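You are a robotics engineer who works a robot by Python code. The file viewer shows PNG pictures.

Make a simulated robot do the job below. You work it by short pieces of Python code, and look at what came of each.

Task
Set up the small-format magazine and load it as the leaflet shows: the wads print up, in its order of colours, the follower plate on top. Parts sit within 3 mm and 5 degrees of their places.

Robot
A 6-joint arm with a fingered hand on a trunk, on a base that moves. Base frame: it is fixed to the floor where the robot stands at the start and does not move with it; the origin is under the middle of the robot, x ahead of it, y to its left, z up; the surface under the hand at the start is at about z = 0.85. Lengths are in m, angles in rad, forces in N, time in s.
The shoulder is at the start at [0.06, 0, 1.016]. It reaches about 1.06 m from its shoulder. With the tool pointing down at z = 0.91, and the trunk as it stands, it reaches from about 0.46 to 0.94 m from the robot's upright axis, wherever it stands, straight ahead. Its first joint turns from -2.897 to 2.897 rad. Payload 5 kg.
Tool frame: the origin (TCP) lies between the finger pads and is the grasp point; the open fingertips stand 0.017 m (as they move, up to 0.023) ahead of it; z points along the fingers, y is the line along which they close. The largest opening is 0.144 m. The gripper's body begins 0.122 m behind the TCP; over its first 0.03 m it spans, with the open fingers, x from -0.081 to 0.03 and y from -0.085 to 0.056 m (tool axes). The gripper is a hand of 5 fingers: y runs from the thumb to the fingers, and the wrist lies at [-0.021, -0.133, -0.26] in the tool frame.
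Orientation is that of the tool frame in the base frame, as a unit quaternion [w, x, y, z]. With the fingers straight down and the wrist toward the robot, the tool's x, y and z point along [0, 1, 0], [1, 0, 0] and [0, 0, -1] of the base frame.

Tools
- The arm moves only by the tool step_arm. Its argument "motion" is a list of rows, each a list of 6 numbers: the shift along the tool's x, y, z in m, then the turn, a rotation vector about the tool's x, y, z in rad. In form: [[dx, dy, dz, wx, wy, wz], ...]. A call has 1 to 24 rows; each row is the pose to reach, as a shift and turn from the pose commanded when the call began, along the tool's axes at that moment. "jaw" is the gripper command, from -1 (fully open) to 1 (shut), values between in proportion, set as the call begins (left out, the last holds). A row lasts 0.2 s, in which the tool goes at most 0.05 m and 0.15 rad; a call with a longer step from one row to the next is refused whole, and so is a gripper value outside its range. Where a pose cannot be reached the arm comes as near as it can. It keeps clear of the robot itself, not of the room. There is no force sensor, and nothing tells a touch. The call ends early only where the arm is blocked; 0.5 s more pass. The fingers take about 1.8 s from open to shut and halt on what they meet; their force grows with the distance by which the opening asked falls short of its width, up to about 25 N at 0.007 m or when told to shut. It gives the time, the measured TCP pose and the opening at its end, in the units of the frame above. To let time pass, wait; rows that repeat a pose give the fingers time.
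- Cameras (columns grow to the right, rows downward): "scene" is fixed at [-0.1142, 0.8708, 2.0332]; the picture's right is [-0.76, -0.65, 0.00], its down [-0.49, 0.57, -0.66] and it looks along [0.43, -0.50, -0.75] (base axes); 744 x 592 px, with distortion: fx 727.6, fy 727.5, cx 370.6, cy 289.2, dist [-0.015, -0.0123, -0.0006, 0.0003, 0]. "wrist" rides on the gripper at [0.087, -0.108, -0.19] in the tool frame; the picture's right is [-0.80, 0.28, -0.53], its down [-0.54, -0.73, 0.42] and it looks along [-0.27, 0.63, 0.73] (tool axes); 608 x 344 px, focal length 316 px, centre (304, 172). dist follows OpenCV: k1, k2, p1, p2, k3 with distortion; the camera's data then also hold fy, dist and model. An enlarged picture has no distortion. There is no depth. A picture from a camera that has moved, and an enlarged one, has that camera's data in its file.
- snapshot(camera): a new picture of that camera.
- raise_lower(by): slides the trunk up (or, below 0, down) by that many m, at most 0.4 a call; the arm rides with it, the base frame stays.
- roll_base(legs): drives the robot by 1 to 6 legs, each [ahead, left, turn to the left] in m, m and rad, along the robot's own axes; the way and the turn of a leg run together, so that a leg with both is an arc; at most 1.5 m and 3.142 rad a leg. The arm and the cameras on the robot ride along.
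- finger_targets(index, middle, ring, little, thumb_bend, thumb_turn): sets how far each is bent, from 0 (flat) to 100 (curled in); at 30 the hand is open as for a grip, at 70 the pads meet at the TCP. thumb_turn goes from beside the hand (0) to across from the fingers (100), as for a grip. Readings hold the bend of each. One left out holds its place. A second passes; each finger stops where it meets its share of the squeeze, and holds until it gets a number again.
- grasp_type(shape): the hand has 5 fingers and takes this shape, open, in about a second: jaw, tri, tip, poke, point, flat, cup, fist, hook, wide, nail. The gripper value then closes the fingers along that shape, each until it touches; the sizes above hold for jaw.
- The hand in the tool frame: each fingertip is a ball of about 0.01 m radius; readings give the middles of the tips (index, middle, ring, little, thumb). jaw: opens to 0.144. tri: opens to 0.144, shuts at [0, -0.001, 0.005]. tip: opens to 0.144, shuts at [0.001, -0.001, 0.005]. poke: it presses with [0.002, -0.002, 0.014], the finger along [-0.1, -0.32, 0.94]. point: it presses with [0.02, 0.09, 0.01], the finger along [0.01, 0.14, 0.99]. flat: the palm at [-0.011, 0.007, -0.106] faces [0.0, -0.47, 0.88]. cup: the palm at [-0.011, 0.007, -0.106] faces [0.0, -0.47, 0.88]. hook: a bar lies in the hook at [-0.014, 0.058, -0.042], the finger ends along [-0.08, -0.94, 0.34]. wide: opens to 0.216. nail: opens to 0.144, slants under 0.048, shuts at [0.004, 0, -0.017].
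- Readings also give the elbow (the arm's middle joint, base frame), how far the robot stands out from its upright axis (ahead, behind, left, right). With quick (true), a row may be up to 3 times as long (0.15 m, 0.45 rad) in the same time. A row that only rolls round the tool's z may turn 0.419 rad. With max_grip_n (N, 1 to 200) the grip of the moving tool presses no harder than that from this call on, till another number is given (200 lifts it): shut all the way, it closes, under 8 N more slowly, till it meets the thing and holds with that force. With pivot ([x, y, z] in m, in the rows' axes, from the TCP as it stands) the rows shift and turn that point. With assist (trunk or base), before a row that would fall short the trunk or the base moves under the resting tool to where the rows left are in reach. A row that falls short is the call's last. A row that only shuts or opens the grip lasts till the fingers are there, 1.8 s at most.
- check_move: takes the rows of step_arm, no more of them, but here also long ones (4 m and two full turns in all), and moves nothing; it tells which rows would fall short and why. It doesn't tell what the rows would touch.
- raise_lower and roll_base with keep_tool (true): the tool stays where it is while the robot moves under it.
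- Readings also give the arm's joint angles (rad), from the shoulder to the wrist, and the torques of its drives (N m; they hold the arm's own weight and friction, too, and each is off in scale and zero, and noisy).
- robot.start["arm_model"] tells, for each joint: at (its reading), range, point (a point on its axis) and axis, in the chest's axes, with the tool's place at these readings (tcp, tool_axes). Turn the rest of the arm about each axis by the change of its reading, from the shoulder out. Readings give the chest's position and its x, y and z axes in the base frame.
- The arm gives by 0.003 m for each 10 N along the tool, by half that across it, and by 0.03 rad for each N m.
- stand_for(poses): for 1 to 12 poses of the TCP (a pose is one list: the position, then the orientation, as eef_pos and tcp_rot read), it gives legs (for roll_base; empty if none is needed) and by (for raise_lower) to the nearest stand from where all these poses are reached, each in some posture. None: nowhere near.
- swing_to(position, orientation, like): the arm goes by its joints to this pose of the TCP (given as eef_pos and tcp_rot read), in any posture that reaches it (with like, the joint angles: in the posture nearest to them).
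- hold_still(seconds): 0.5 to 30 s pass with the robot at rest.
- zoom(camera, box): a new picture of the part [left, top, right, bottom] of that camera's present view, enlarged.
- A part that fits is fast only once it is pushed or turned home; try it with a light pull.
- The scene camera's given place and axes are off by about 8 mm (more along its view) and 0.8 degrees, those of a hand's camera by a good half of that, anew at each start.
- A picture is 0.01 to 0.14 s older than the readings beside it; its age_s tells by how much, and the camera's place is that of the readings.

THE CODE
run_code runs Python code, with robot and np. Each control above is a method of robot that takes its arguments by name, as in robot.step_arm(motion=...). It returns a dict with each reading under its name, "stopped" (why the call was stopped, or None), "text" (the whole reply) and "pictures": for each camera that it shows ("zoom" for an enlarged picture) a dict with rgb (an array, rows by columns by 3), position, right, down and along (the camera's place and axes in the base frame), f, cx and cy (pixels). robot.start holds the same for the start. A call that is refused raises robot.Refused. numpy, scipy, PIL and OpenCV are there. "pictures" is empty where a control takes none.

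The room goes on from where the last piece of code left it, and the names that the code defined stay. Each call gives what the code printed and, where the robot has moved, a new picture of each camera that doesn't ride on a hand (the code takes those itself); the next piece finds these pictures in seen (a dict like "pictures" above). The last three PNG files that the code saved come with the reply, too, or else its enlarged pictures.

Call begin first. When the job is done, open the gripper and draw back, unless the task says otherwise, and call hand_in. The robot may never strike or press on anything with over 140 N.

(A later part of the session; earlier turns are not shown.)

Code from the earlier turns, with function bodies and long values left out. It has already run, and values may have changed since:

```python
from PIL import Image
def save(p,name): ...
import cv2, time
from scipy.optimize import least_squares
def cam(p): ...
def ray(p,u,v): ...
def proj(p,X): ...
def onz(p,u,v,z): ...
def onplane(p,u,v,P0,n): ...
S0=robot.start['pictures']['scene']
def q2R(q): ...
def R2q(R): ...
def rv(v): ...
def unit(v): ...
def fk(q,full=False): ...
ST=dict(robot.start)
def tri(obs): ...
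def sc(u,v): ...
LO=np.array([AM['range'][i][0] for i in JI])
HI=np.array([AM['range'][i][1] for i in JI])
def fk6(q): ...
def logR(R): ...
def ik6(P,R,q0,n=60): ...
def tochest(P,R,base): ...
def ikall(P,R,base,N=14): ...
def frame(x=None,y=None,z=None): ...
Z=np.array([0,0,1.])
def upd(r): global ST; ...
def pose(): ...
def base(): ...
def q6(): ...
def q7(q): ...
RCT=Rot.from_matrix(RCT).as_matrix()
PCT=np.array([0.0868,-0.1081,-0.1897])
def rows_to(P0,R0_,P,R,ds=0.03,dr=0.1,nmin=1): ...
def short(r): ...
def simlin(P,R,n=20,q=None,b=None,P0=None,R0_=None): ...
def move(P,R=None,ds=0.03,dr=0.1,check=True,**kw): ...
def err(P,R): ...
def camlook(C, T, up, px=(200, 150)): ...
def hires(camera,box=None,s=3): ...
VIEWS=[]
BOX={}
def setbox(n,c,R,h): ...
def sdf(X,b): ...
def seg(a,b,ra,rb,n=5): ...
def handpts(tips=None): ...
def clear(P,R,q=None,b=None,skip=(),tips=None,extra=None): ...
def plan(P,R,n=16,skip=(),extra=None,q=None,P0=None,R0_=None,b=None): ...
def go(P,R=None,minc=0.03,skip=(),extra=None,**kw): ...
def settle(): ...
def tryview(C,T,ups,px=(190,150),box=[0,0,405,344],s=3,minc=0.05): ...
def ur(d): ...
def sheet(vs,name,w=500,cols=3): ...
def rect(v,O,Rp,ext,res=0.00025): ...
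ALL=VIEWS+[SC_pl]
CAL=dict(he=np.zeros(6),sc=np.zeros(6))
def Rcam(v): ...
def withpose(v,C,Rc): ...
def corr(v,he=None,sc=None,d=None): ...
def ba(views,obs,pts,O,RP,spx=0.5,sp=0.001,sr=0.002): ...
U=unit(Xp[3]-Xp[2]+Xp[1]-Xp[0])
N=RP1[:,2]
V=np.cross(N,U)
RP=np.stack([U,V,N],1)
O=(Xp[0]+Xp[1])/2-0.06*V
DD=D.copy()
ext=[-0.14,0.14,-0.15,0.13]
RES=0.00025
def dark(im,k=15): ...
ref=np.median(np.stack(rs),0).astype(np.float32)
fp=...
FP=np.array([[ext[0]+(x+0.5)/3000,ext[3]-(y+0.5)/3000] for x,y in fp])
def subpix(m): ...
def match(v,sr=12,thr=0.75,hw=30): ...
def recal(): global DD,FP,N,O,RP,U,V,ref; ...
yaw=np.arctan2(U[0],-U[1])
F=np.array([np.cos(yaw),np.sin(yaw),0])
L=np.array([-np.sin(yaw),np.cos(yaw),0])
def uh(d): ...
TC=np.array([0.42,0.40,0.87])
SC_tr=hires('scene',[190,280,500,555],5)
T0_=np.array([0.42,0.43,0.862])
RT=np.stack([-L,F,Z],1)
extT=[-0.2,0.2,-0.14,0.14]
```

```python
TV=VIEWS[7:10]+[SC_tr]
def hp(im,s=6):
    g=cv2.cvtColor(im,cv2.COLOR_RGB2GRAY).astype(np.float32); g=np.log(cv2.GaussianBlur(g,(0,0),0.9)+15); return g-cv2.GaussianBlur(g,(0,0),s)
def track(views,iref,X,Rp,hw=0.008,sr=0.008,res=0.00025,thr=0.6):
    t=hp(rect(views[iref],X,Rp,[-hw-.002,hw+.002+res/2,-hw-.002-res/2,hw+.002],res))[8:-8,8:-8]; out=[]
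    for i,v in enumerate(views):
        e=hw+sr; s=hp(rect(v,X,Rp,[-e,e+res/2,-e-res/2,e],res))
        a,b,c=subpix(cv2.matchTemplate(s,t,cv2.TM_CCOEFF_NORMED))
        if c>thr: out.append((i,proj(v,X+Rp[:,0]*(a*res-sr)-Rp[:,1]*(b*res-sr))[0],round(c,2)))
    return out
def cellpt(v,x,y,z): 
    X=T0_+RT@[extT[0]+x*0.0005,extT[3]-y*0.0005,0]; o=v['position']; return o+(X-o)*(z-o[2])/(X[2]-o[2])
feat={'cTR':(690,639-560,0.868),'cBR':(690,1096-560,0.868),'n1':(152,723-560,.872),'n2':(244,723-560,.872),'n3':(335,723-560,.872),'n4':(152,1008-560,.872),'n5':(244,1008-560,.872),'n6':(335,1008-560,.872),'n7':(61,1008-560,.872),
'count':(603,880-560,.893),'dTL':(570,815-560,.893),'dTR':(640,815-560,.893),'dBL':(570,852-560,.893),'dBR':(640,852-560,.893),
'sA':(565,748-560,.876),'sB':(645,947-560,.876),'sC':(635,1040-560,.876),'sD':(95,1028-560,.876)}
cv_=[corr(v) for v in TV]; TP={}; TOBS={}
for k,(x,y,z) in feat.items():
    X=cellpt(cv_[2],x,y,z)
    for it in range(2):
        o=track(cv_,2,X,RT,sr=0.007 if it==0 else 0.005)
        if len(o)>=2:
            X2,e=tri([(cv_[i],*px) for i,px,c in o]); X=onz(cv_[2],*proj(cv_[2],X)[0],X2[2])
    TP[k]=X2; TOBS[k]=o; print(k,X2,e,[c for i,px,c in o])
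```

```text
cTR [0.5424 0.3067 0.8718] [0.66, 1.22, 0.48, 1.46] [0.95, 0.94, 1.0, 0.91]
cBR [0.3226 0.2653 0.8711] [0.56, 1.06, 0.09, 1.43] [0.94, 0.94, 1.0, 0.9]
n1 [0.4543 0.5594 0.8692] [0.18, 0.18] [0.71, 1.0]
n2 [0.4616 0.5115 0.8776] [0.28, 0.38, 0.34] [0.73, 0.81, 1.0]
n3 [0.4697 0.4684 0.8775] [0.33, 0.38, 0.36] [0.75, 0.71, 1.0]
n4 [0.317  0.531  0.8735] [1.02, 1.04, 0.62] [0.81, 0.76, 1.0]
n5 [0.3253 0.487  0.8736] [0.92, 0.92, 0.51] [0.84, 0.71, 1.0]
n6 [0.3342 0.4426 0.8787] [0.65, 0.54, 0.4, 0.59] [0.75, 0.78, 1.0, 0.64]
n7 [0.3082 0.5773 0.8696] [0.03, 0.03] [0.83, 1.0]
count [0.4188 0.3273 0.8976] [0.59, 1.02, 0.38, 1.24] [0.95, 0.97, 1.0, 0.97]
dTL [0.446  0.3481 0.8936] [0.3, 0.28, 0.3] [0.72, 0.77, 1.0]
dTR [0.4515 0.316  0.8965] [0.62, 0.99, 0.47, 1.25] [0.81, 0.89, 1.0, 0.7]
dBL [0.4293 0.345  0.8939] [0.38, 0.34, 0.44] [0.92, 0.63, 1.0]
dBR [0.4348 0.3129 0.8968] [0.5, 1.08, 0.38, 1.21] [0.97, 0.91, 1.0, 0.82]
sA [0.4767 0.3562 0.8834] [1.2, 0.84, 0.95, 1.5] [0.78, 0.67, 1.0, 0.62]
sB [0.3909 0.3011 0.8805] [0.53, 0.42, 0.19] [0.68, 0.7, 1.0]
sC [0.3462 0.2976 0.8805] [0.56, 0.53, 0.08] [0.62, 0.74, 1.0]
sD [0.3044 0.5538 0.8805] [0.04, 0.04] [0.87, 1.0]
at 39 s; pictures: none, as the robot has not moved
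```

```python
T0_=np.array([0.42,0.43,0.871])
tobs=[];tp=[]
for k in ['cTR','cBR','count','dTR','dBR']:
    tp.append(TP[k]); tobs.append([(i,px) for i,px,c in TOBS[k]])
nflat=[0,1]
for x,y in [(170,250),(200,330),(150,380),(230,390),(330,290),(300,110),(230,110),(160,110),(200,500),(140,500),(520,290),(680,200),(680,420),(400,510),(550,510),(450,425),(560,425)]:
    X=cellpt(cv_[2],x,y,0.871); o=track(cv_,2,X,RT,hw=0.009,sr=0.003,thr=0.5)
    if len(o)>=3: nflat.append(len(tp)); tp.append(X); tobs.append([(i,px) for i,px,c in o]); print((x,y),[(i,c) for i,px,c in o])
pobs=[(i,j,px) for i,v in enumerate(ALL) for j,px in match(corr(v,d=DD[i]))]
views=ALL+TV; nv=len(views)
byv=[(np.array([o[1] for o in pobs if o[0]==i]),np.array([o[2] for o in pobs if o[0]==i])) for i in range(8)]
byt=[([j for j,ob in enumerate(tobs) for ii,px in ob if ii==i],np.array([px for j,ob in enumerate(tobs) for ii,px in ob if ii==i])) for i in range(4)]
def un(x):
    a=x[12:18]; Rp=rv([0,0,a[3]])@RPh@rv([a[4],0,0]); return x[:6],x[6:12],O+a[:3],Rp,1+a[5],x[18:18+6*nv].reshape(-1,6),x[18+6*nv:].reshape(-1,3)
Uh=unit([U[0],U[1],0]); RPh=frame(x=Uh,z=N)
def f(x):
    he,sc,Oo,Rp,s,D,p=un(x); X=Oo+s*FP@Rp[:,:2].T; r=[]
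    for i,(j,px) in enumerate(byv): r.append(((proj(corr(views[i],he,sc,D[i]),X[j])-px)/0.3).ravel())
    for i,(j,px) in enumerate(byt): r.append(((proj(corr(views[8+i],he,sc,D[8+i]),p[j])-px)/0.5).ravel())
    zz=p[nflat,2]
    return np.r_[np.concatenate(r),(zz-zz.mean())/0.0002,(D/[.0007,.0007,.0007,.001,.001,.001]).ravel(),he/[.004,.004,.004,.007,.007,.007],sc/[.008,.008,.012,.014,.014,.014]]
s=least_squares(f,np.r_[CAL['he'],CAL['sc'],np.zeros(6),np.zeros(6*nv),np.ravel(tp)],x_scale=1e-3,loss='soft_l1',f_scale=2)
he,sc_,Oo,Rp,scl,D,p=un(s.x); cov=np.sqrt(np.diag(np.linalg.pinv(s.jac.T@s.jac)))
print('he',he*1000,cov[:6]*1000,'\nsc',sc_*1000,cov[6:12]*1000,'\n',Oo,cov[12:18]*1000,Rp,scl,D*1000,p[:5],p[nflat,2].mean(),np.median(np.abs(s.fun[416:520])))
```

```text
(170, 250) [(0, 0.89), (2, 1.0), (3, 0.9)]
(200, 330) [(0, 0.62), (1, 0.61), (2, 1.0), (3, 0.85)]
(150, 380) [(0, 0.61), (1, 0.58), (2, 0.99), (3, 0.53)]
(230, 390) [(0, 0.83), (1, 0.83), (2, 1.0), (3, 0.85)]
(330, 290) [(0, 0.75), (1, 0.75), (2, 1.0), (3, 0.74)]
(300, 110) [(0, 0.85), (1, 0.87), (2, 1.0), (3, 0.86)]
(230, 110) [(0, 0.65), (1, 0.87), (2, 1.0), (3, 0.87)]
(160, 110) [(0, 0.77), (2, 1.0), (3, 0.85)]
(200, 500) [(0, 0.88), (1, 0.91), (2, 1.0), (3, 0.9)]
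(140, 500) [(0, 0.85), (1, 0.87), (2, 1.0), (3, 0.87)]
(680, 200) [(0, 0.99), (1, 0.96), (2, 1.0), (3, 0.97)]
(680, 420) [(0, 0.98), (1, 0.96), (2, 1.0), (3, 0.98)]
(400, 510) [(0, 0.58), (1, 0.77), (2, 1.0), (3, 0.65)]
(550, 510) [(0, 0.52), (1, 0.73), (2, 1.0), (3, 0.6)]
(450, 425) [(0, 0.67), (1, 0.61), (2, 0.99), (3, 0.74)]
(560, 425) [(0, 0.73), (1, 0.78), (2, 0.99), (3, 0.77)]
he [-0.1743 -1.2145 -6.7512 -9.3274  4.5147  4.2881] [0.5625 0.5332 0.8939 0.6671 0.7093 1.0896] 
sc [  1.3691  -0.9446   3.0776 -15.4886  -4.983   -0.1412] [1.449  1.0517 2.2076 0.6227 0.9711 0.9534] 
 [0.5923 0.0891 1.0283] [0.4701 0.4583 0.8595 1.1412 0.7372 1.5241] [[ 0.1823  0.6056 -0.7746]
 [-0.9832  0.1123 -0.1436]
 [ 0.      0.7878  0.6159]] 1.0056108394511558 [[-1.9585  0.2164 -0.9284 -0.2024  1.1589 -0.0901]
 [ 0.1492 -0.1212  0.4925  0.4295  0.4443  0.6817]
 [ 0.1072  1.0404 -0.8145  0.2285 -0.3634  0.1676]
 [-0.098  -0.3271  0.6146  2.0682 -0.0111 -0.5614]
 [ 0.3561  0.0233  0.3188  0.5362 -0.6576 -0.6945]
 [-0.0057 -0.0948  0.4684  0.4283  0.0037  0.4428]
 [ 0.2692 -0.7289 -0.4362 -0.5679  0.639  -0.0759]
 [-0.     -0.      0.      0.      0.     -0.    ]
 [ 0.225  -0.1073 -0.2657  0.0901 -0.0784 -1.0588]
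 [ 0.021   0.1882  0.9665 -0.1046 -0.2858  0.0831]
 [ 0.1351  0.0448 -0.4396 -0.2273  0.0072  1.3091]
 [ 0.      0.      0.      0.      0.     -0.    ]] [[0.5439 0.306  0.8697]
 [0.3218 0.2646 0.8697]
 [0.4192 0.3268 0.8958]
 [0.4521 0.3154 0.8947]
 [0.4353 0.3124 0.895 ]] 0.8697386886793175 0.13208390305044304
at 39 s; pictures: none, as the robot has not moved
```

```python
CAL['he']=he;CAL['sc']=sc_; O=Oo; RP=Rp; U,V,N=RP.T; FP=FP*scl; DD=D[:8].copy(); DT=D[8:].copy()
ref=np.median(np.stack([dark(rect(corr(v,d=DD[i]),O,RP,ext,RES)) for i,v in enumerate(ALL)]),0).astype(np.float32)
yaw=np.arctan2(U[0],-U[1]); F=np.array([np.cos(yaw),np.sin(yaw),0]); L=np.array([-np.sin(yaw),np.cos(yaw),0]); RT=np.stack([-L,F,Z],1); RW=np.stack([F,L,Z],1)
CV=[corr(v,d=DD[i]) for i,v in enumerate(ALL)]
def gray(im): return cv2.cvtColor(im,cv2.COLOR_RGB2GRAY).astype(np.float32)
def gradmap(c,hw=0.016,res=0.0001):
    G=0
    for v in CV[:7]:
        g=np.log(cv2.GaussianBlur(gray(rect(v,O+c[0]*U+c[1]*V,RP,[-hw,hw+res/2,-hw-res/2,hw],res)),(0,0),1.5)+10)
        m=np.hypot(cv2.Sobel(g,cv2.CV_32F,1,0),cv2.Sobel(g,cv2.CV_32F,0,1)); G=G+np.minimum(m,0.4)
    return G
from scipy.ndimage import map_coordinates
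from scipy.optimize import minimize
HOLE={}; th=np.linspace(0,2*np.pi,90,endpoint=False)
for k,c in dict(ul=(-0.049,0.06),ur=(0.049,0.06),ll=(-0.049,-0.0745),lr=(0.049,-0.0745)).items():
    G=gradmap(c); best=min([minimize(lambda x:-map_coordinates(G,[x[1]+x[2]*np.sin(th),x[0]+x[2]*np.cos(th)],order=1).mean(),[160+a,160+b,73],method='Nelder-Mead') for a in(-3,3) for b in (-3,3)],key=lambda s:s.fun).x
    HOLE[k]=np.array([c[0]+(best[0]-160)*1e-4,c[1]-(best[1]-160)*1e-4]); print(k,HOLE[k]*1000,'dia',best[2]*0.2)
for k,c in dict(cnt=(-0.100,0.072),sen=(0.102,0.072)).items():
    G=gradmap(c); a=G[80:240].mean(0); b=G[:,110:210].mean(1)
    x0=np.argmax(a[50:100])+50;x1=np.argmax(a[220:270])+220;y0=np.argmax(b[15:60])+15;y1=np.argmax(b[260:305])+260
    HOLE[k]=np.array([c[0]+((x0+x1)/2-160)*1e-4,c[1]-((y0+y1)/2-160)*1e-4]); print(k,HOLE[k]*1000,(x1-x0)*0.1,(y1-y0)*0.1)
CT=[corr(v,d=DT[i]) for i,v in enumerate(TV)]
T0_=np.array([0.42,0.43,0.870])
def grid(im,ext,res,step=0.01):
    im=im.copy()
    for u in np.arange(np.ceil(ext[0]/step)*step,ext[1],step):
        x=int(round((u-ext[0])/res)); cv2.line(im,(x,0),(x,8),(255,255,0),1)
        if int(round(u/step))%2==0: cv2.putText(im,'%d'%round(u*1000),(x-12,22),0,0.38,(255,255,0),1)
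    for w in np.arange(np.ceil(ext[2]/step)*step,ext[3],step):
        y=int(round((ext[3]-w)/res)); cv2.line(im,(0,y),(8,y),(255,255,0),1)
        if int(round(w/step))%2==0: cv2.putText(im,'%d'%round(w*1000),(10,y+4),0,0.38,(255,255,0),1)
    return im
e=[-0.17,0.15,-0.125,0.11]
Image.fromarray(grid(rect(CT[2],T0_+0.007*Z,RT,e,0.00025),e,0.00025)).save('a.png')
```

```text
ul [-48.91    60.0882] dia 14.646121713667391
ur [49.0526 60.0859] dia 14.494945919630652
ll [-49.0349 -73.901 ] dia 14.62013629508669
lr [ 49.0033 -73.9643] dia 14.629093677296204
cnt [-99.9   72.25] 16.8 24.900000000000002
sen [101.95  72.15] 16.900000000000002 24.900000000000002
at 39 s; pictures: a.png
```

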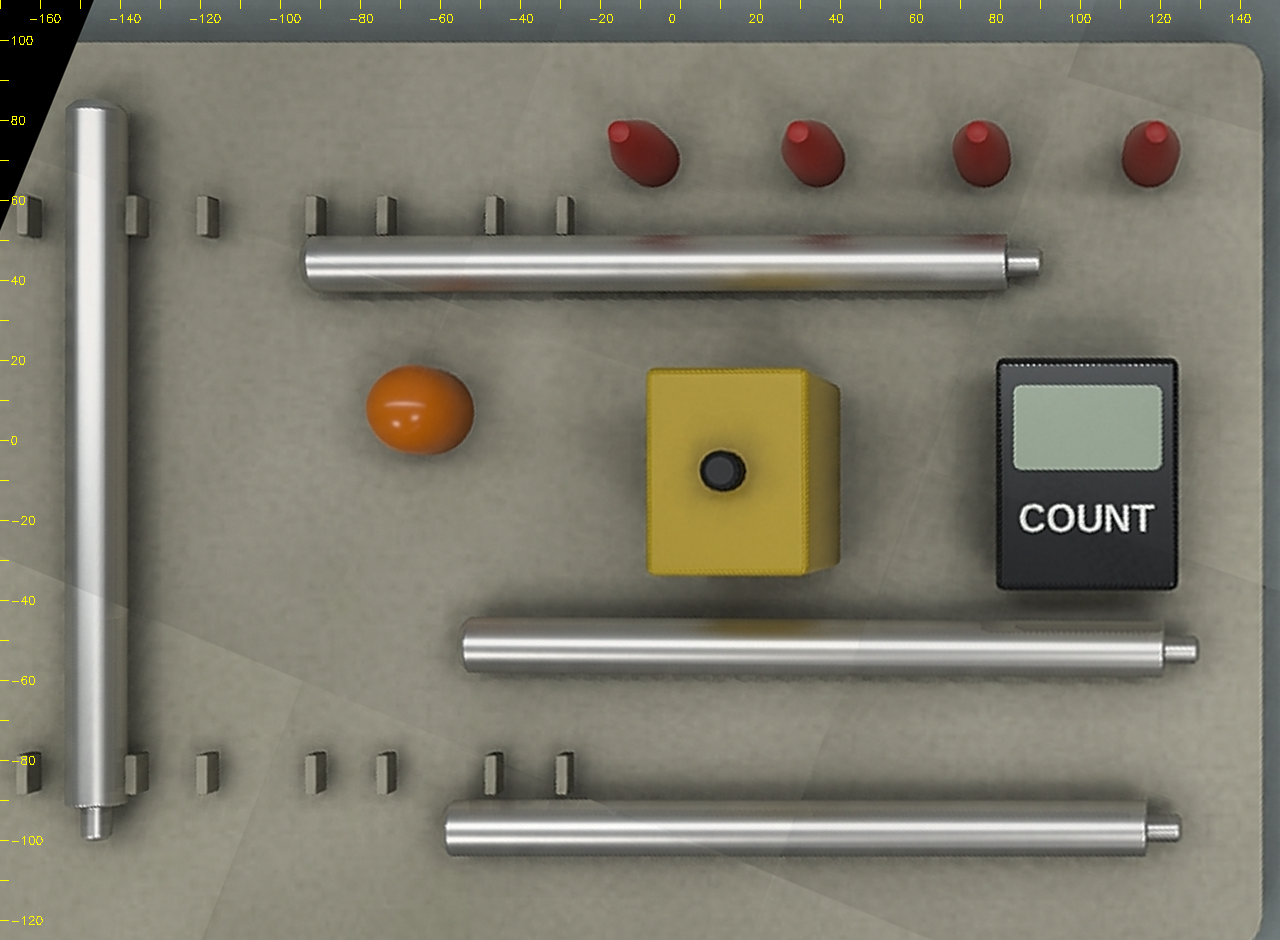

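```python
go([0.33,0.25,1.12],frame(y=F,z=-Z))
def jw(o): return float(np.clip(1-2*o/0.144,-1,1))
def grip(o=None,j=None,n=1,**kw):
    return upd(robot.step_arm(motion=[[0,0,0,0,0,0]]*n,jaw=jw(o) if j is None else j,**kw))
def hand(): print(ST['shape'],ST['opening'],ST['bend'],np.array(ST['fingertips']).tolist())
def shot(X,r=0.1,s=6,camera='scene'):
    c=corr(S0c if camera=='scene' else wristnow()); px=proj(c,X)[0]; d=(np.array(X)-c['position'])@c['along']; h=r/d*c['f']
    return corr(hires(camera,[px[0]-h,px[1]-h,px[0]+h,px[1]+h],s))
S0c={**cam(S0),'cam':'scene'}
def wristnow():
    P,R=pose(); return withpose(dict(f=316.4,cx=304.,cy=172.,cam='wrist'),P+R@PCT,R@RCT)
ims=[]
for sh in ['tri','jaw','tip']:
    upd(robot.grasp_type(shape=sh)); grip(0.024); settle(); hand(); P,R=pose()
    ims.append(shot(P+0.05*Z,0.12,5)); ims.append(robot.snapshot(camera='wrist')['pictures']['wrist'])
sheet(ims[0::2]+ims[1::2],'a.png',520,3)
```

```text
tri 0.0221 [63.0, 64.0, 95.0, 96.0, 64.0, 100.0] [[0.0136, 0.0223, 0.0062], [-0.0134, 0.0213, 0.0061], [-0.035, -0.0095, -0.0774], [-0.051, -0.0121, -0.0889], [0.0005, -0.0226, 0.0038]]
jaw 0.0231 [63.0, 64.0, 63.0, 63.0, 63.0, 100.0] [[0.0091, 0.0218, 0.0061], [-0.0162, 0.0217, 0.0064], [-0.039, 0.0224, 0.0005], [-0.061, 0.0258, -0.0174], [0.0005, -0.0231, 0.0041]]
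tip 0.0229 [63.0, 93.0, 95.0, 96.0, 64.0, 100.0] [[0.0008, 0.0215, 0.006], [-0.0126, -0.004, -0.0666], [-0.0351, -0.0101, -0.0791], [-0.0514, -0.0119, -0.0884], [-0.0001, -0.0231, 0.0042]]
at 53 s; pictures: scene, a.png
```

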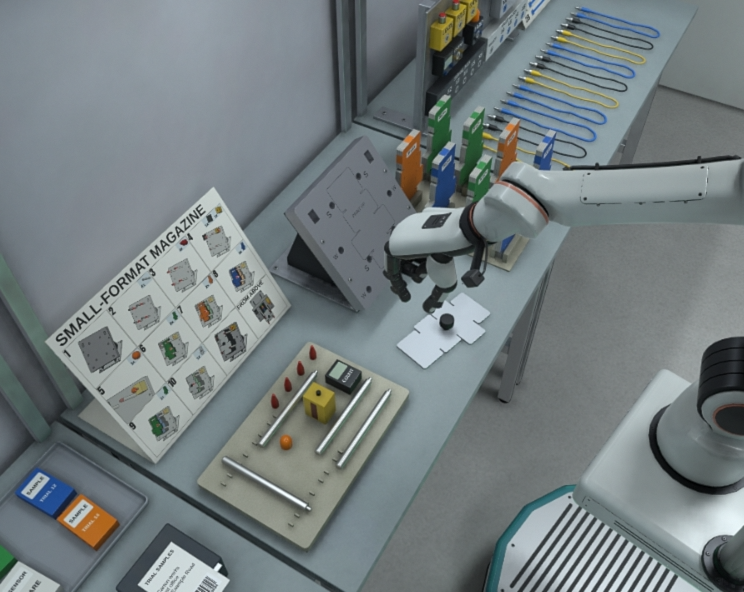

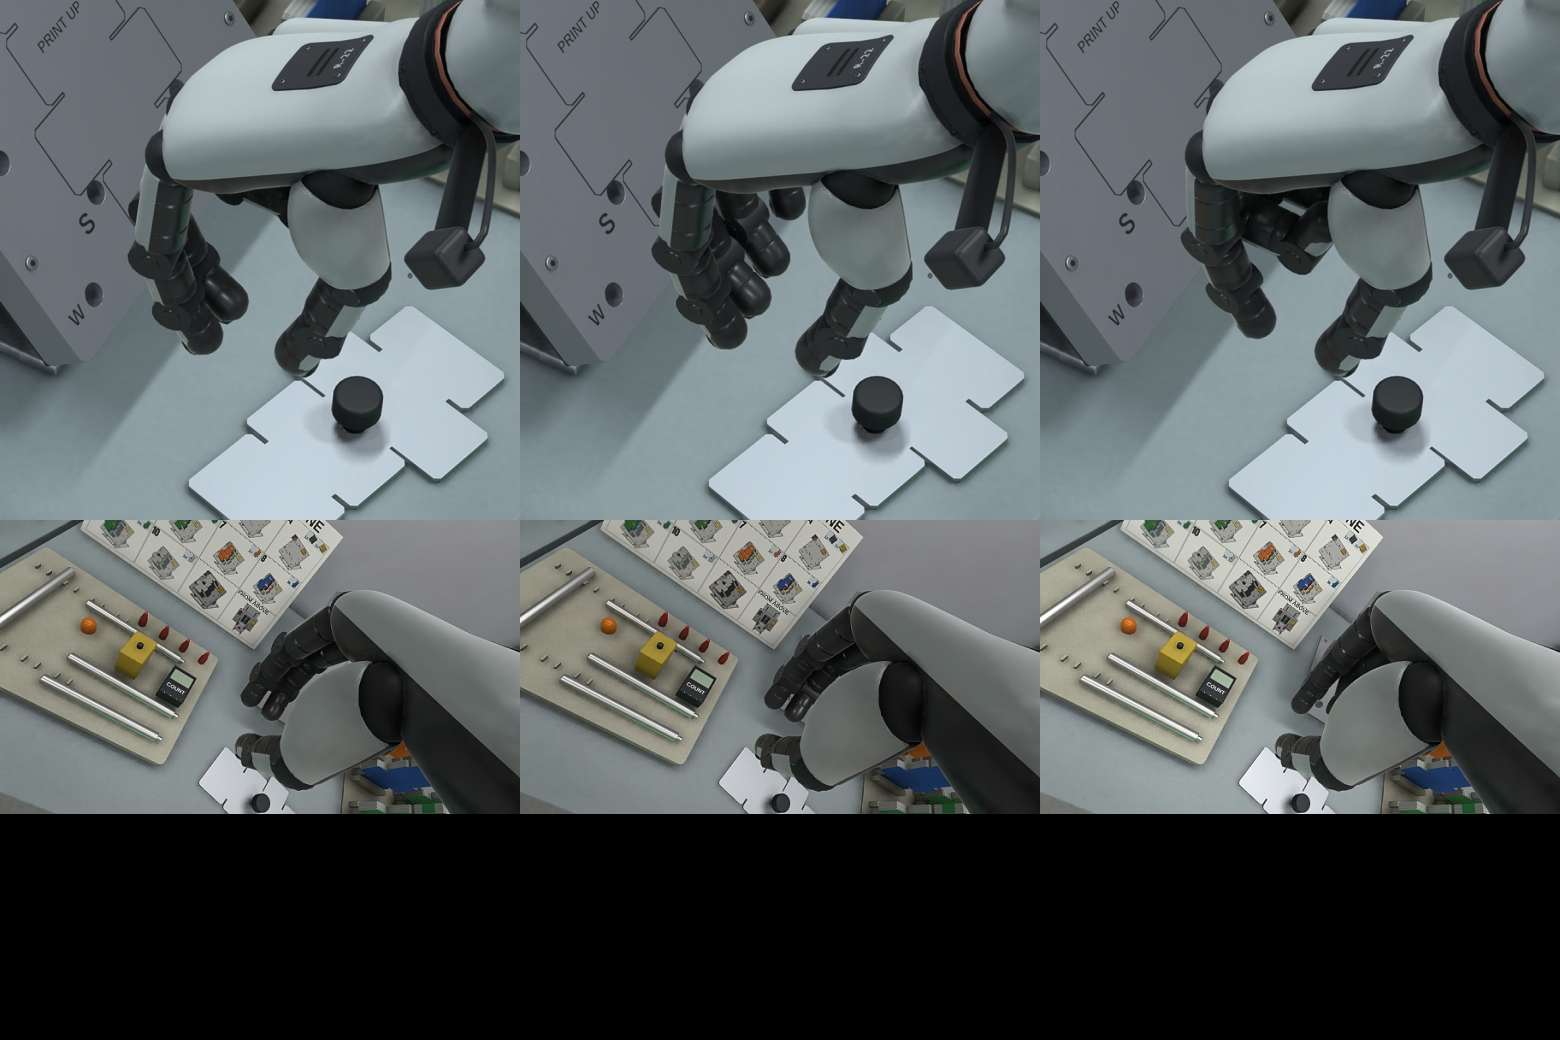

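```python
upd(robot.grasp_type(shape='tri')); grip(0.024); TRI=np.array(ST['fingertips'])
Sc=corr(S0c)
def tr(a,b,h=0): return T0_+RT@(np.array([a,b,h])/1000.)
def totr(X): return RT.T@(np.array(X)-T0_)*1000
def pl(u,v,n=0): return O+RP@(np.array([u,v,n])/1000.)
def topl(X): return RP.T@(np.array(X)-O)*1000
for nm,(u,v,z) in dict(e1=(361,590,.85),e2=(583,205,.85),lBL=(155,464,.85),lBR=(291,307,.85),wall=(345,130,.85),wad1=(509,271,.855),wad2=(554,197,.855),wad3=(425,238,.855),fol=(446,328,.853)).items(): print(nm,totr(onz(Sc,u,v,z)))
for nm,(u,v) in dict(TL=(45,341),TR=(214,188)).items():
    for z in (1.05,1.08,1.11): print(nm,z,totr(onz(Sc,u,v,z)))
print('plate',totr(O),totr(pl(0,-140)),totr(pl(0,110)),'robot',totr([*base()[:2],0]),totr([0,0,0]))
```

```text
e1 [-208.2265 -233.216   -20.    ]
e2 [ 818.5738 -228.6939  -20.    ]
lBL [-207.5207  194.7586  -20.    ]
lBR [211.9501 190.7429 -20.    ]
wall [777.9286 409.6854 -20.    ]
wad1 [ 531.4571 -163.0426  -15.    ]
wad2 [ 804.4983 -160.3497  -15.    ]
wad3 [528.0326  41.0654 -15.    ]
fol [ 324.4206 -114.6477  -17.    ]
TL 1.05 [-183.9925  398.5113  180.    ]
TL 1.08 [-194.4993  372.7392  210.    ]
TL 1.11 [-205.006  346.967  240.   ]
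TR 1.05 [263.0537 393.483  180.    ]
TR 1.08 [238.883  367.8645 210.    ]
TR 1.11 [214.7122 342.2461 240.    ]
plate [366.5974 107.2898 158.3416] [366.5974  21.063   48.0468] [366.5974 175.0395 245.0018] robot [ 229.2047 -673.7781 -870.    ] [ 346.2235 -491.3546 -870.    ]
at 57 s; pictures: scene
```

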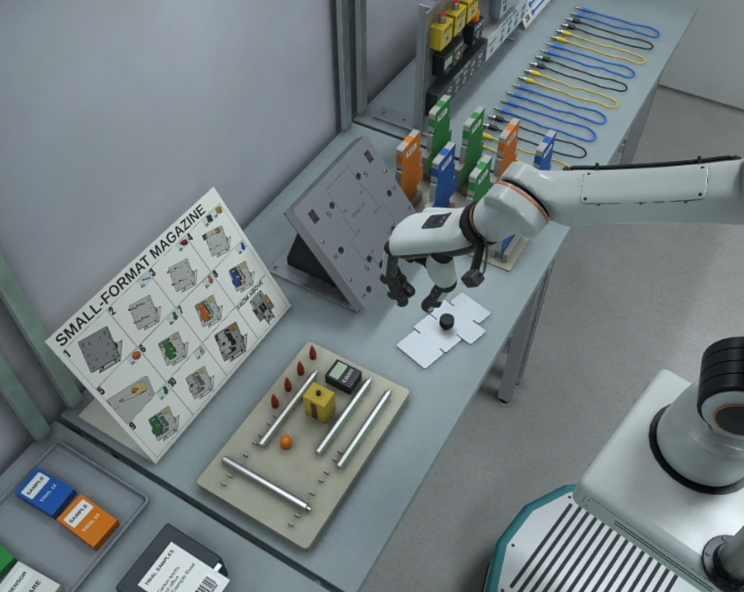

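```python
BOX.clear()
def tbox(n,a0,a1,b0,b1,h0,h1): setbox(n,tr((a0+a1)/2,(b0+b1)/2,(h0+h1)/2),RT,np.array([a1-a0,b1-b0,h1-h0])/2000)
tbox('table',-1200,1600,-230,420,-70,-20); tbox('wall',-1200,1600,400,600,-100,1500); tbox('wads',525,805,-163,110,-20,215)
tbox('tray',-200,146,-128,100,-20,14); tbox('caps',-15,126,62,78,0,36); tbox('sensor',3,41,-33,15,0,66); tbox('counter',78,122,-37,20,0,27); tbox('ocap',-75,-52,-4,18,0,26)
tbox('fol',220,430,-180,-50,-20,20); tbox('magbase',260,475,50,270,-20,100)
setbox('plate',pl(0,-15,-15),RP,[0.131,0.126,0.015])
vv=unit(tr(0,345,240)-tr(0,192,-20)); setbox('leaf',(tr(2,345,240)+tr(2,192,-20))/2,frame(x=-L,y=vv),[0.212,0.153,0.005])
def rodR(ang): return frame(x=-N,z=-V*np.cos(np.radians(ang))+U*np.sin(np.radians(ang)))
def bpose(a,b,hd,z): X=tr(a,b); return (X[0],X[1],yaw+np.radians(hd),z)
def best(P,R,b,seeds,skip=()):
    p,r=tochest(P,R,b); out=[]
    for sd in seeds:
        q0=np.array([-np.arctan2(p[1],p[0]),0.4,1.5,*sd]); q,e,s=ik6(p,r,q0,30)
        if e<1e-4 and q[1]>-0.3: out.append((round(float(min(s,0.25*np.min(np.minimum(q-LO,HI-q)))),3),q))
    return max(out,key=lambda t:t[0]) if out else (0,None)
SEEDS=[(0,1,0),(2,-1.5,-1),(-2,2,0.5),(2.5,-2,-1),(-1,1,1),(1,-1,-1),(-2.3,-1,2.3),(2,1,-2)]
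res=[]; t0=time.time()
for a in (-250,-100,50,200):
  for b_ in (-580,-700):
    for z in (1.0,1.13):
        b=bpose(a,b_,0,z)
        pk=[best(tr(30,-97,16),frame(x=L,z=-Z),b,SEEDS)[0],best(tr(-146,0,16),frame(x=F,z=-Z),b,SEEDS)[0]]
        ins={ang:min(best(pl(u,v,n),rodR(ang),b,SEEDS)[0] for u,v,n in [(49,60,65),(49,-74,65),(-49,60,130)]) for ang in (20,45,70,95)}
        print(a,b_,z,pk,ins)
print(time.time()-t0)
```

```text
-250 -580 1.0 [0.11, 0.176] {20: 0, 45: 0, 70: 0.122, 95: 0.152}
-250 -580 1.13 [0.091, 0.157] {20: 0, 45: 0.039, 70: 0.128, 95: 0.142}
-250 -700 1.0 [0.161, 0.15] {20: 0, 45: 0, 70: 0, 95: 0.065}
-250 -700 1.13 [0.105, 0.159] {20: 0, 45: 0, 70: 0, 95: 0.046}
-100 -580 1.0 [0.045, 0.184] {20: 0, 45: 0.102, 70: 0.167, 95: 0.143}
-100 -580 1.13 [0.022, 0.184] {20: 0, 45: 0.124, 70: 0.171, 95: 0.139}
-100 -700 1.0 [0.116, 0.134] {20: 0, 45: 0, 70: 0.084, 95: 0.136}
-100 -700 1.13 [0.05, 0.146] {20: 0, 45: 0, 70: 0.093, 95: 0.125}
50 -580 1.0 [0, 0.152] {20: 0, 45: 0.135, 70: 0.155, 95: 0.112}
50 -580 1.13 [0, 0.166] {20: 0.057, 45: 0.153, 70: 0.171, 95: 0.061}
50 -700 1.0 [0.091, 0.09] {20: 0, 45: 0, 70: 0.119, 95: 0.159}
50 -700 1.13 [0.009, 0.107] {20: 0, 45: 0, 70: 0.121, 95: 0.148}
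200 -580 1.0 [0.044, 0.09] {20: 0, 45: 0.113, 70: 0.151, 95: 0.084}
200 -580 1.13 [0.021, 0.11] {20: 0.072, 45: 0.14, 70: 0.13, 95: 0.01}
200 -700 1.0 [0.115, 0] {20: 0, 45: 0, 70: 0.116, 95: 0.147}
200 -700 1.13 [0.049, 0] {20: 0, 45: 0, 70: 0.122, 95: 0.104}
16.785722732543945
at 57 s; pictures: none, as the robot has not moved
```

```python
Rl=rv([0,0,np.radians(55)])@frame(y=F,z=-Z)
go([0.25,0.42,1.2],rv([0,0,np.radians(25)])@frame(y=F,z=-Z))
go([0.0,0.62,1.2],Rl); settle()
save(robot.snapshot(camera='wrist')['pictures']['wrist'],'a.png')
```

```text
at 63 s; pictures: scene, a.png
```

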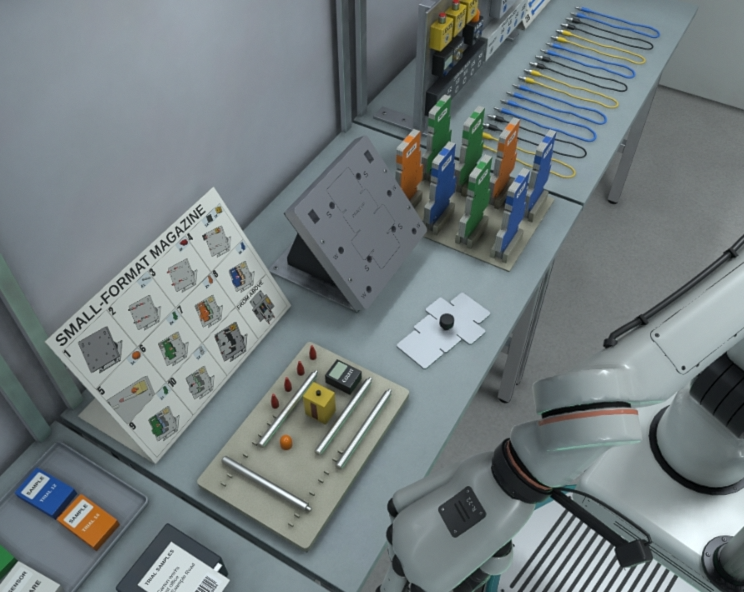

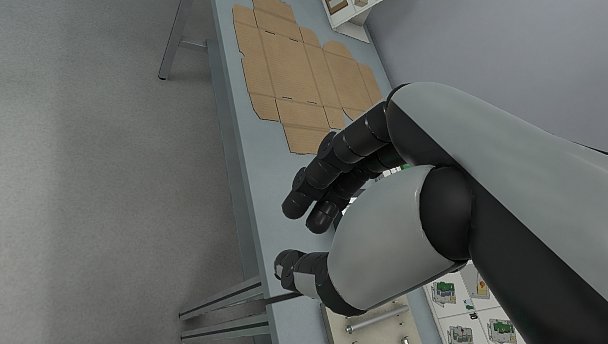

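```python
go([0.27,0.40,1.25],rv([0,0,np.radians(25)])@frame(y=F,z=-Z))
go([0.37,-0.02,1.3],frame(y=[1,0,0],z=-Z))
def drive(b,keep=False):
    x,y,h,z=base(); d=rv([0,0,-h])@np.array([b[0]-x,b[1]-y,0]); legs=[[float(d[0]),float(d[1]),0.0]]
    if abs(b[2]-h)>0.02: legs.append([0,0,float(b[2]-h)])
    r=upd(robot.roll_base(legs=legs,**({'keep_tool':True} if keep else {}))); print('base',ST['robot x, y, heading'],totr([*base()[:2],0]))
def trunk(z,keep=False):
    upd(robot.raise_lower(by=float(z-base()[3]),**({'keep_tool':True} if keep else {})))
B1=bpose(-120,-630,0,1.0)
drive(B1); trunk(1.0); print(pose(),q6())
```

```text
base [-0.2201, 0.4192, 0.181] [-106.0776 -631.3416 -870.    ]
(array([0.3614, 0.4246, 1.1679]), array([[-0.1816,  0.9834,  0.    ],
       [ 0.9834,  0.1816,  0.    ],
       [ 0.    ,  0.    , -1.    ]])) [ 0.309 -0.129  1.623 -0.119  1.215 -0.696]
at 75 s; pictures: scene
```

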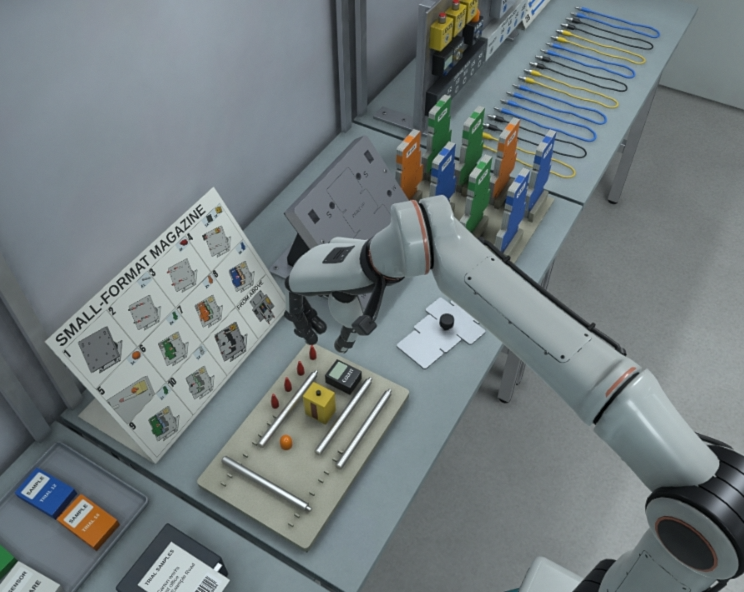

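```python
def chain(wps,extra=None,skip=(),q=None,P0=None,R0_=None,b=None,verbose=True):
    if P0 is None: P0,R0_=pose()
    q=q6() if q is None else q
    for P,R in wps:
        q,info=plan(P,R,q=q,P0=P0,R0_=R0_,extra=extra,skip=skip,b=b)
        if verbose: print('  ',None if q is None else np.round(q,2),info)
        if q is None: return None
        P0,R0_=P,R
    return q
RL=frame(x=L,z=-Z)
rodx=seg([0.088,0,0.0095],[-0.097,0,0.0095],0.007,0.007,12)
qp=chain([(tr(29,-97,100),RL),(tr(29,-97,17),RL)])
for ang in (55,70,85):
    print(ang); R=rodR(ang)
    chain([(tr(29,-97,250),RL),(tr(180,-70,300),rv(0.5*logR(R@RL.T))@RL),(pl(49,-74,140),R),(pl(49,-74,68),R),(pl(49,60,140),R),(pl(49,60,68),R),(pl(-49,60,140),R),(pl(-49,60,68),R),(pl(-49,-74,68),R)],q=qp,P0=tr(29,-97,17),R0_=RL)
```

```text
[ 0.43 -0.16  2.13  0.27  0.71 -0.91] {'s': 0.15, 'j2': -0.18, 'c': (0.04, 'sensor')}
   [ 0.43 -0.05  2.25  0.53  0.49 -1.08] {'s': 0.11, 'j2': -0.15, 'c': (-0.013, 'tray')}
55
   [ 0.43 -0.21  1.82  0.    1.13 -0.84] {'s': 0.119, 'j2': -0.21, 'c': (0.001, 'tray')}
   [ 0.25 -0.14  1.79 -1.14  0.97  0.26] {'s': 0.165, 'j2': -0.23, 'c': (0.175, 'sensor')}
   [ 0.41  0.53  1.61 -2.25  1.45  1.11] {'s': 0.177, 'j2': -0.12, 'c': (0.035, 'plate')}
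   [ 0.37  0.72  1.41 -2.24  1.49  1.08] {'s': 0.166, 'j2': 0.54, 'c': (0.008, 'plate')}
   [ 0.36  0.66  1.13 -2.09  1.43  0.74] {'s': 0.13, 'j2': 0.65, 'c': (0.008, 'plate')}
   [ 0.33  0.88  0.86 -2.08  1.45  0.68] {'s': 0.095, 'j2': 0.67, 'c': (0.008, 'plate')}
   [ 0.21  0.56  1.28 -2.14  1.61  0.71] {'s': 0.1, 'j2': 0.56, 'c': (0.014, 'plate')}
   [ 0.19  0.78  1.04 -2.14  1.63  0.68] {'s': 0.12, 'j2': 0.58, 'c': (0.041, 'plate')}
   [ 0.22  0.64  1.54 -2.24  1.66  1.04] {'s': 0.126, 'j2': 0.64, 'c': (0.03, 'plate')}
70
   [ 0.43 -0.21  1.82  0.    1.13 -0.84] {'s': 0.119, 'j2': -0.21, 'c': (0.001, 'tray')}
   [ 0.25 -0.22  1.92 -1.24  0.79  0.39] {'s': 0.142, 'j2': -0.27, 'c': (0.175, 'sensor')}
   [ 0.44  0.51  1.8  -2.64  1.55  1.34] {'s': 0.156, 'j2': -0.2, 'c': (0.034, 'plate')}
   [ 0.4   0.7   1.61 -2.62  1.58  1.31] {'s': 0.192, 'j2': 0.52, 'c': (0.005, 'plate')}
   [ 0.39  0.56  1.43 -2.45  1.39  1.08] {'s': 0.168, 'j2': 0.56, 'c': (0.005, 'plate')}
   [ 0.35  0.76  1.22 -2.43  1.41  1.05] {'s': 0.143, 'j2': 0.57, 'c': (0.005, 'plate')}
   [ 0.23  0.48  1.56 -2.44  1.57  0.99] {'s': 0.146, 'j2': 0.48, 'c': (0.012, 'plate')}
   [ 0.21  0.68  1.36 -2.44  1.59  0.97] {'s': 0.162, 'j2': 0.49, 'c': (0.033, 'plate')}
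   [ 0.24  0.64  1.73 -2.58  1.75  1.22] {'s': 0.166, 'j2': 0.63, 'c': (-0.005, 'caps')}
85
   [ 0.43 -0.21  1.82  0.    1.13 -0.84] {'s': 0.119, 'j2': -0.21, 'c': (0.001, 'tray')}
   [ 0.27 -0.29  2.04 -1.39  0.62  0.57] {'s': 0.115, 'j2': -0.32, 'c': (0.176, 'sensor')}
   None ('ik', 0.8125)
at 75 s; pictures: none, as the robot has not moved
```

```python
go(tr(37,-97,110),RL); go(tr(37,-97,60),RL,minc=0.0,skip=('sensor','counter')); settle(); print(err(tr(37,-97,60),RL))
v=corr(hires('wrist',[60,120,380,344],4))
def draw(v,lines=(),pts=(),balls=(),col=(0,255,0)):
    im=v['rgb'].copy()
    for ln in lines:
        pp=proj(v,np.array(ln)); cv2.polylines(im,[np.round(pp*16).astype(np.int32)],False,col,1,cv2.LINE_AA,4)
    for X in pts:
        x,y=proj(v,X)[0]; cv2.drawMarker(im,(int(round(x)),int(round(y))),(255,0,255),cv2.MARKER_CROSS,9,1)
    for X,r in balls:
        d=unit(X-v['position']); e1=unit(np.cross(d,[0.1,0.2,1])); e2=np.cross(d,e1); t=np.linspace(0,2*np.pi,40)[:,None]
        cv2.polylines(im,[np.round(proj(v,X+r*(np.cos(t)*e1+np.sin(t)*e2))*16).astype(np.int32)],False,(255,255,0),1,cv2.LINE_AA,4)
    return dict(v,rgb=im)
def circ(C,ax,r,n=40):
    ax=unit(ax); e1=unit(np.cross(ax,[0.13,0.21,0.97])); e2=np.cross(ax,e1); t=np.linspace(0,2*np.pi,n)[:,None]; return C+r*(np.cos(t)*e1+np.sin(t)*e2)
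def cyl(v,A,B,r):
    ax=unit(B-A); s=unit(np.cross(ax,A-v['position'])); return [[A+r*s,B+r*s],[A-r*s,B-r*s],circ(A,ax,r),circ(B,ax,r)]
def tipsw():
    P,R=pose(); return [(P+R@np.array(t),0.01) for t in np.array(ST['fingertips'])[[0,1,4]]]
RODS=dict(A=(tr(-94,44.3,7),tr(82,44.3,7)),B=(tr(-55,-51.2,7),tr(121,-52.3,7)),C=(tr(-59,-97,7),tr(117,-97,7)),D=(tr(-146,85,7),tr(-146,-91,7)))
save(draw(v,sum([cyl(v,*RODS[k],0.007) for k in 'ABC'],[]),balls=tipsw()),'a.png')
```

```text
(array([-2.1, -0.1,  0.2]), array([-7.2,  0.8, -0.7]))
at 78 s; pictures: scene, a.png
```

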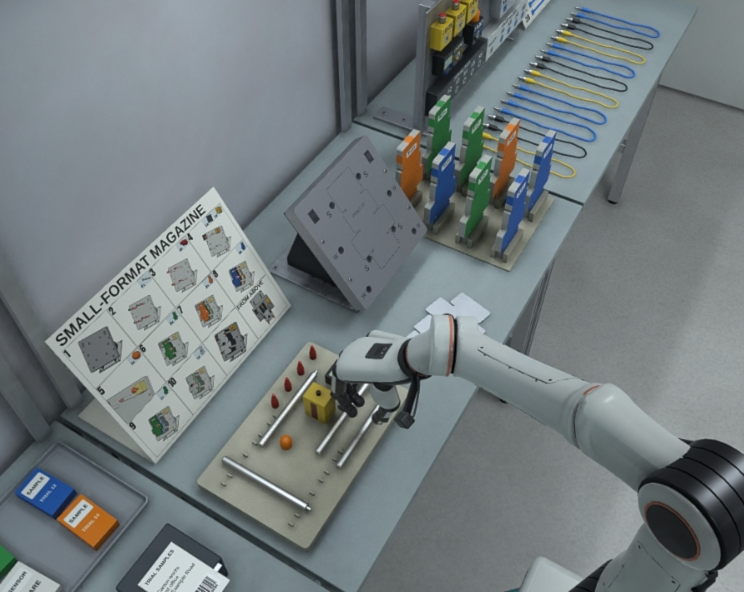

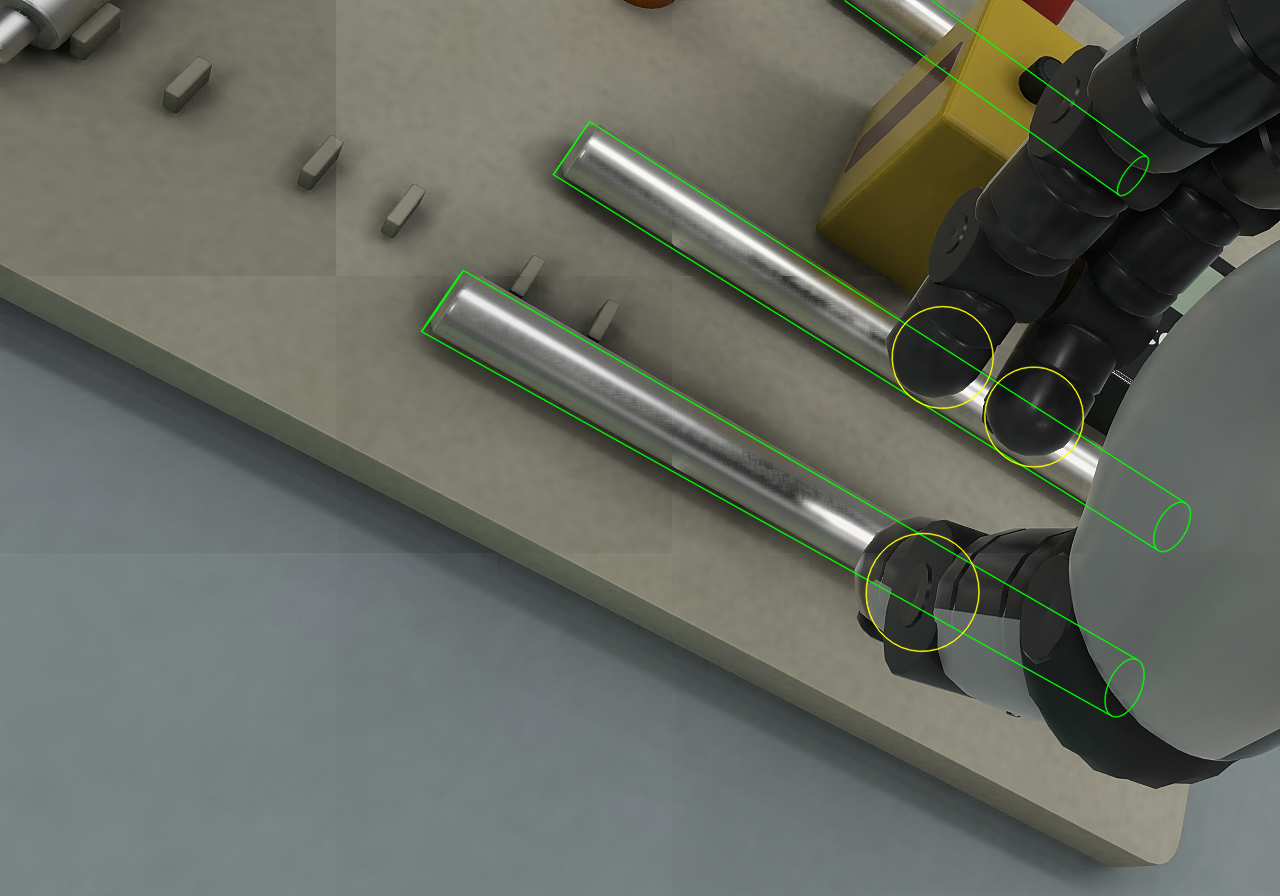

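```python
def rel(dw=(0,0,0),ww=(0,0,0),ds=0.01,dr=0.05,pivot=None,hold=0,**kw):
    # relative move given in world axes
    P,R=pose(); d=R.T@np.array(dw,float); w=R.T@np.array(ww,float)
    n=int(max(1,np.ceil(np.linalg.norm(d)/ds),np.ceil(np.linalg.norm(w)/dr))); n=min(n,24-hold)
    rows=[[float(x) for x in np.r_[d,w]*k/n] for k in range(1,n+1)]; rows+=[rows[-1]]*hold
    if pivot is not None: kw['pivot']=[float(x) for x in R.T@(np.array(pivot)-P)]
    r=upd(robot.step_arm(motion=rows,**kw))
    if short(r): print(short(r))
    return r
grip(0.026)
move(tr(37,-97,30),RL,ds=0.01); settle(); print(err(tr(37,-97,30),RL))
move(tr(37,-97,18),RL,ds=0.005); settle(); print(err(tr(37,-97,18),RL)); hand()
P,R=pose()
a=draw(shot(P,0.05,6,'wrist'),cyl(corr(wristnow()),*RODS['C'],0.007),balls=tipsw())
b=draw(shot(P,0.06,6),cyl(Sc,*RODS['C'],0.007),balls=tipsw())
sheet([a,b],'a.png',600,2)
```

```text
(array([-0.4,  3.4,  0.2]), array([-4.4,  1. , -0.7]))
(array([ 0.2, -1.4,  0.7]), array([ 7.2, -0.8,  0.8]))
tri 0.0249 [63.0, 63.0, 95.0, 96.0, 63.0, 100.0] [[0.0123, 0.0235, 0.0058], [-0.0116, 0.0233, 0.0067], [-0.0353, -0.0099, -0.0781], [-0.0517, -0.0109, -0.0881], [-0.0005, -0.0241, 0.0043]]
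at 82 s; pictures: scene, a.png
```

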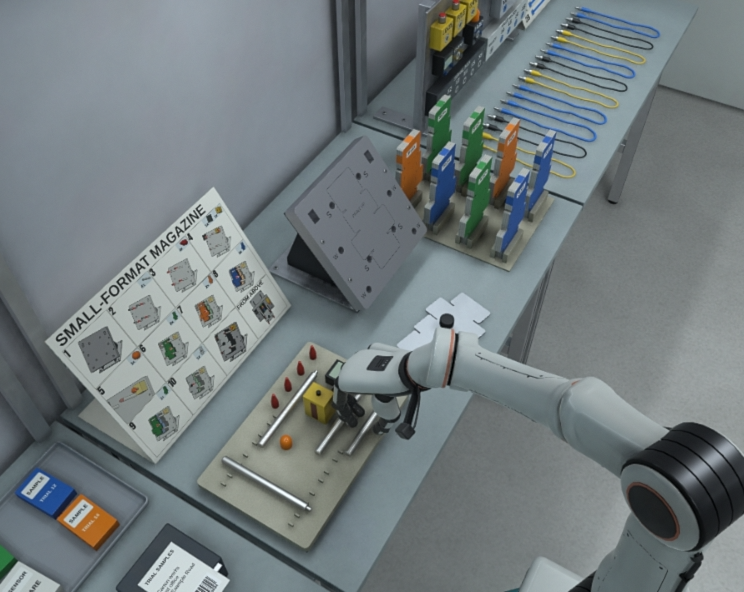

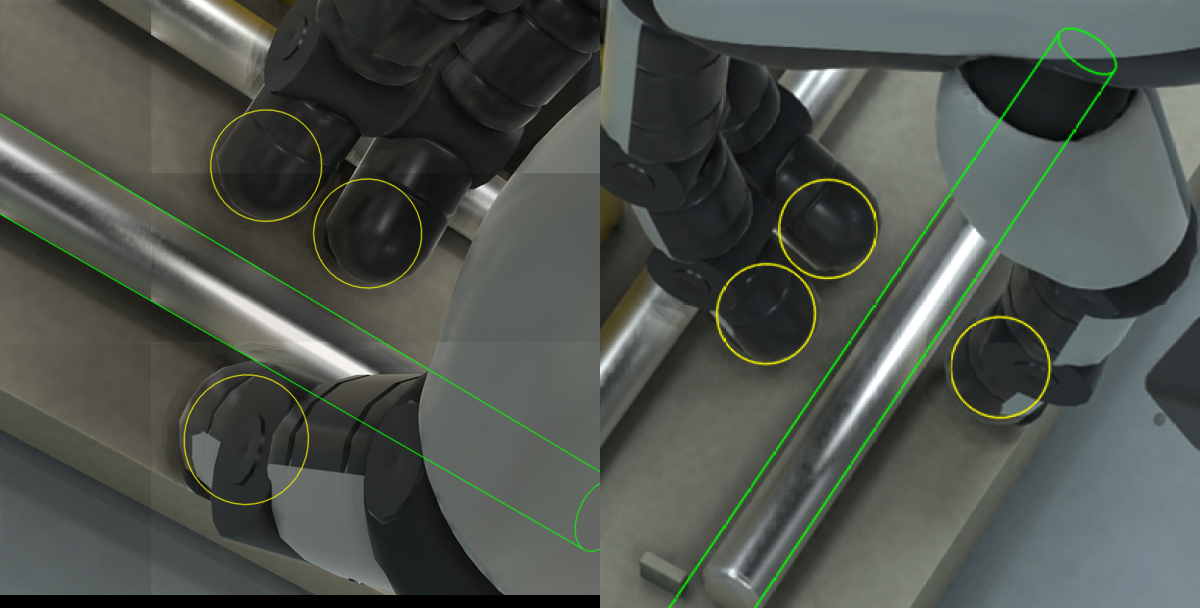

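```python
a=draw(corr(hires('wrist',[60,120,380,344],2)),sum([cyl(corr(wristnow()),*RODS[k],0.007) for k in 'ABC'],[]))
b=draw(shot(tr(20,-80,7),0.12,5),sum([cyl(Sc,*RODS[k],0.007) for k in 'ABC'],[]))
sheet([a,b],'a.png',700,2)
```

```text
at 82 s; pictures: a.png
```

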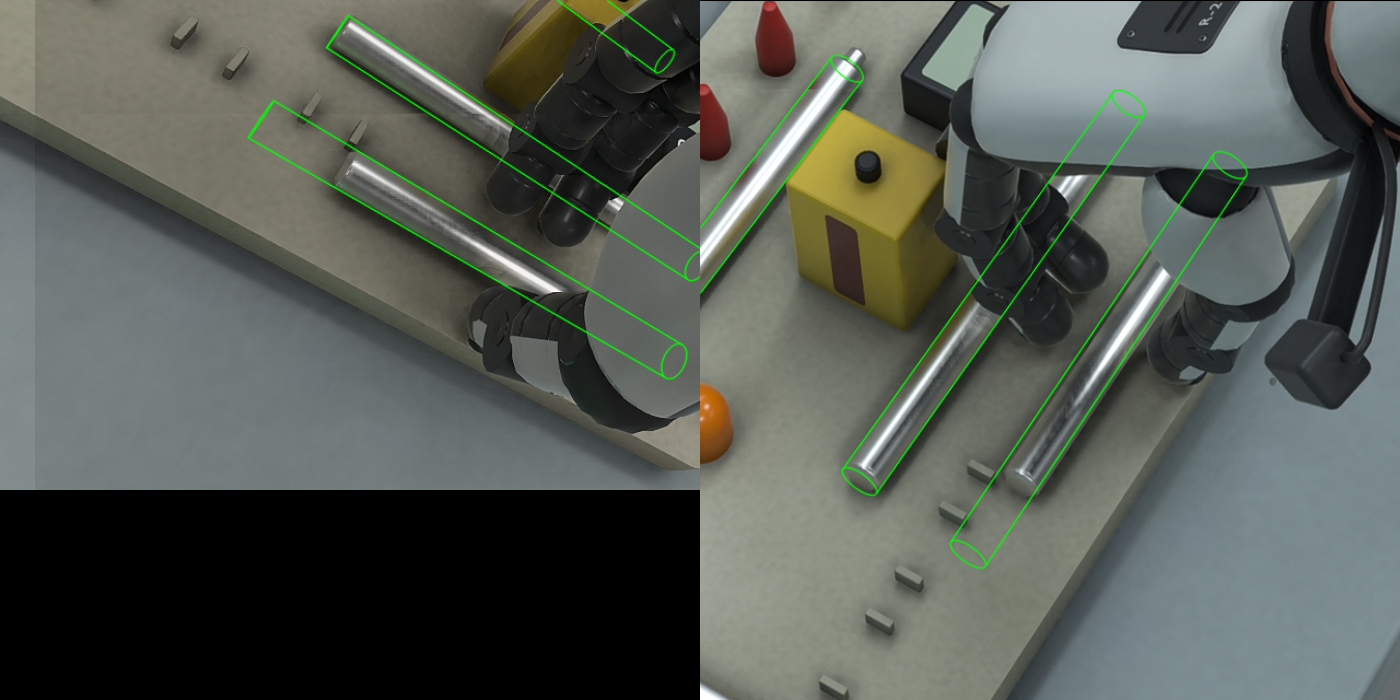

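```python
rel([0,0,0.03]); move(tr(69,-98,48),RL,ds=0.015); settle()
v=corr(hires('wrist',[60,120,380,344],4)); s_=shot(tr(60,-90,7),0.12,5)
e=[-0.07,0.17,-0.14,-0.02]
Image.fromarray(np.vstack([grid(rect(x,T0_+0.007*Z,RT,e,0.00025),e,0.00025) for x in (v,s_)])).save('a.png')
```

```text
at 85 s; pictures: scene, a.png
```

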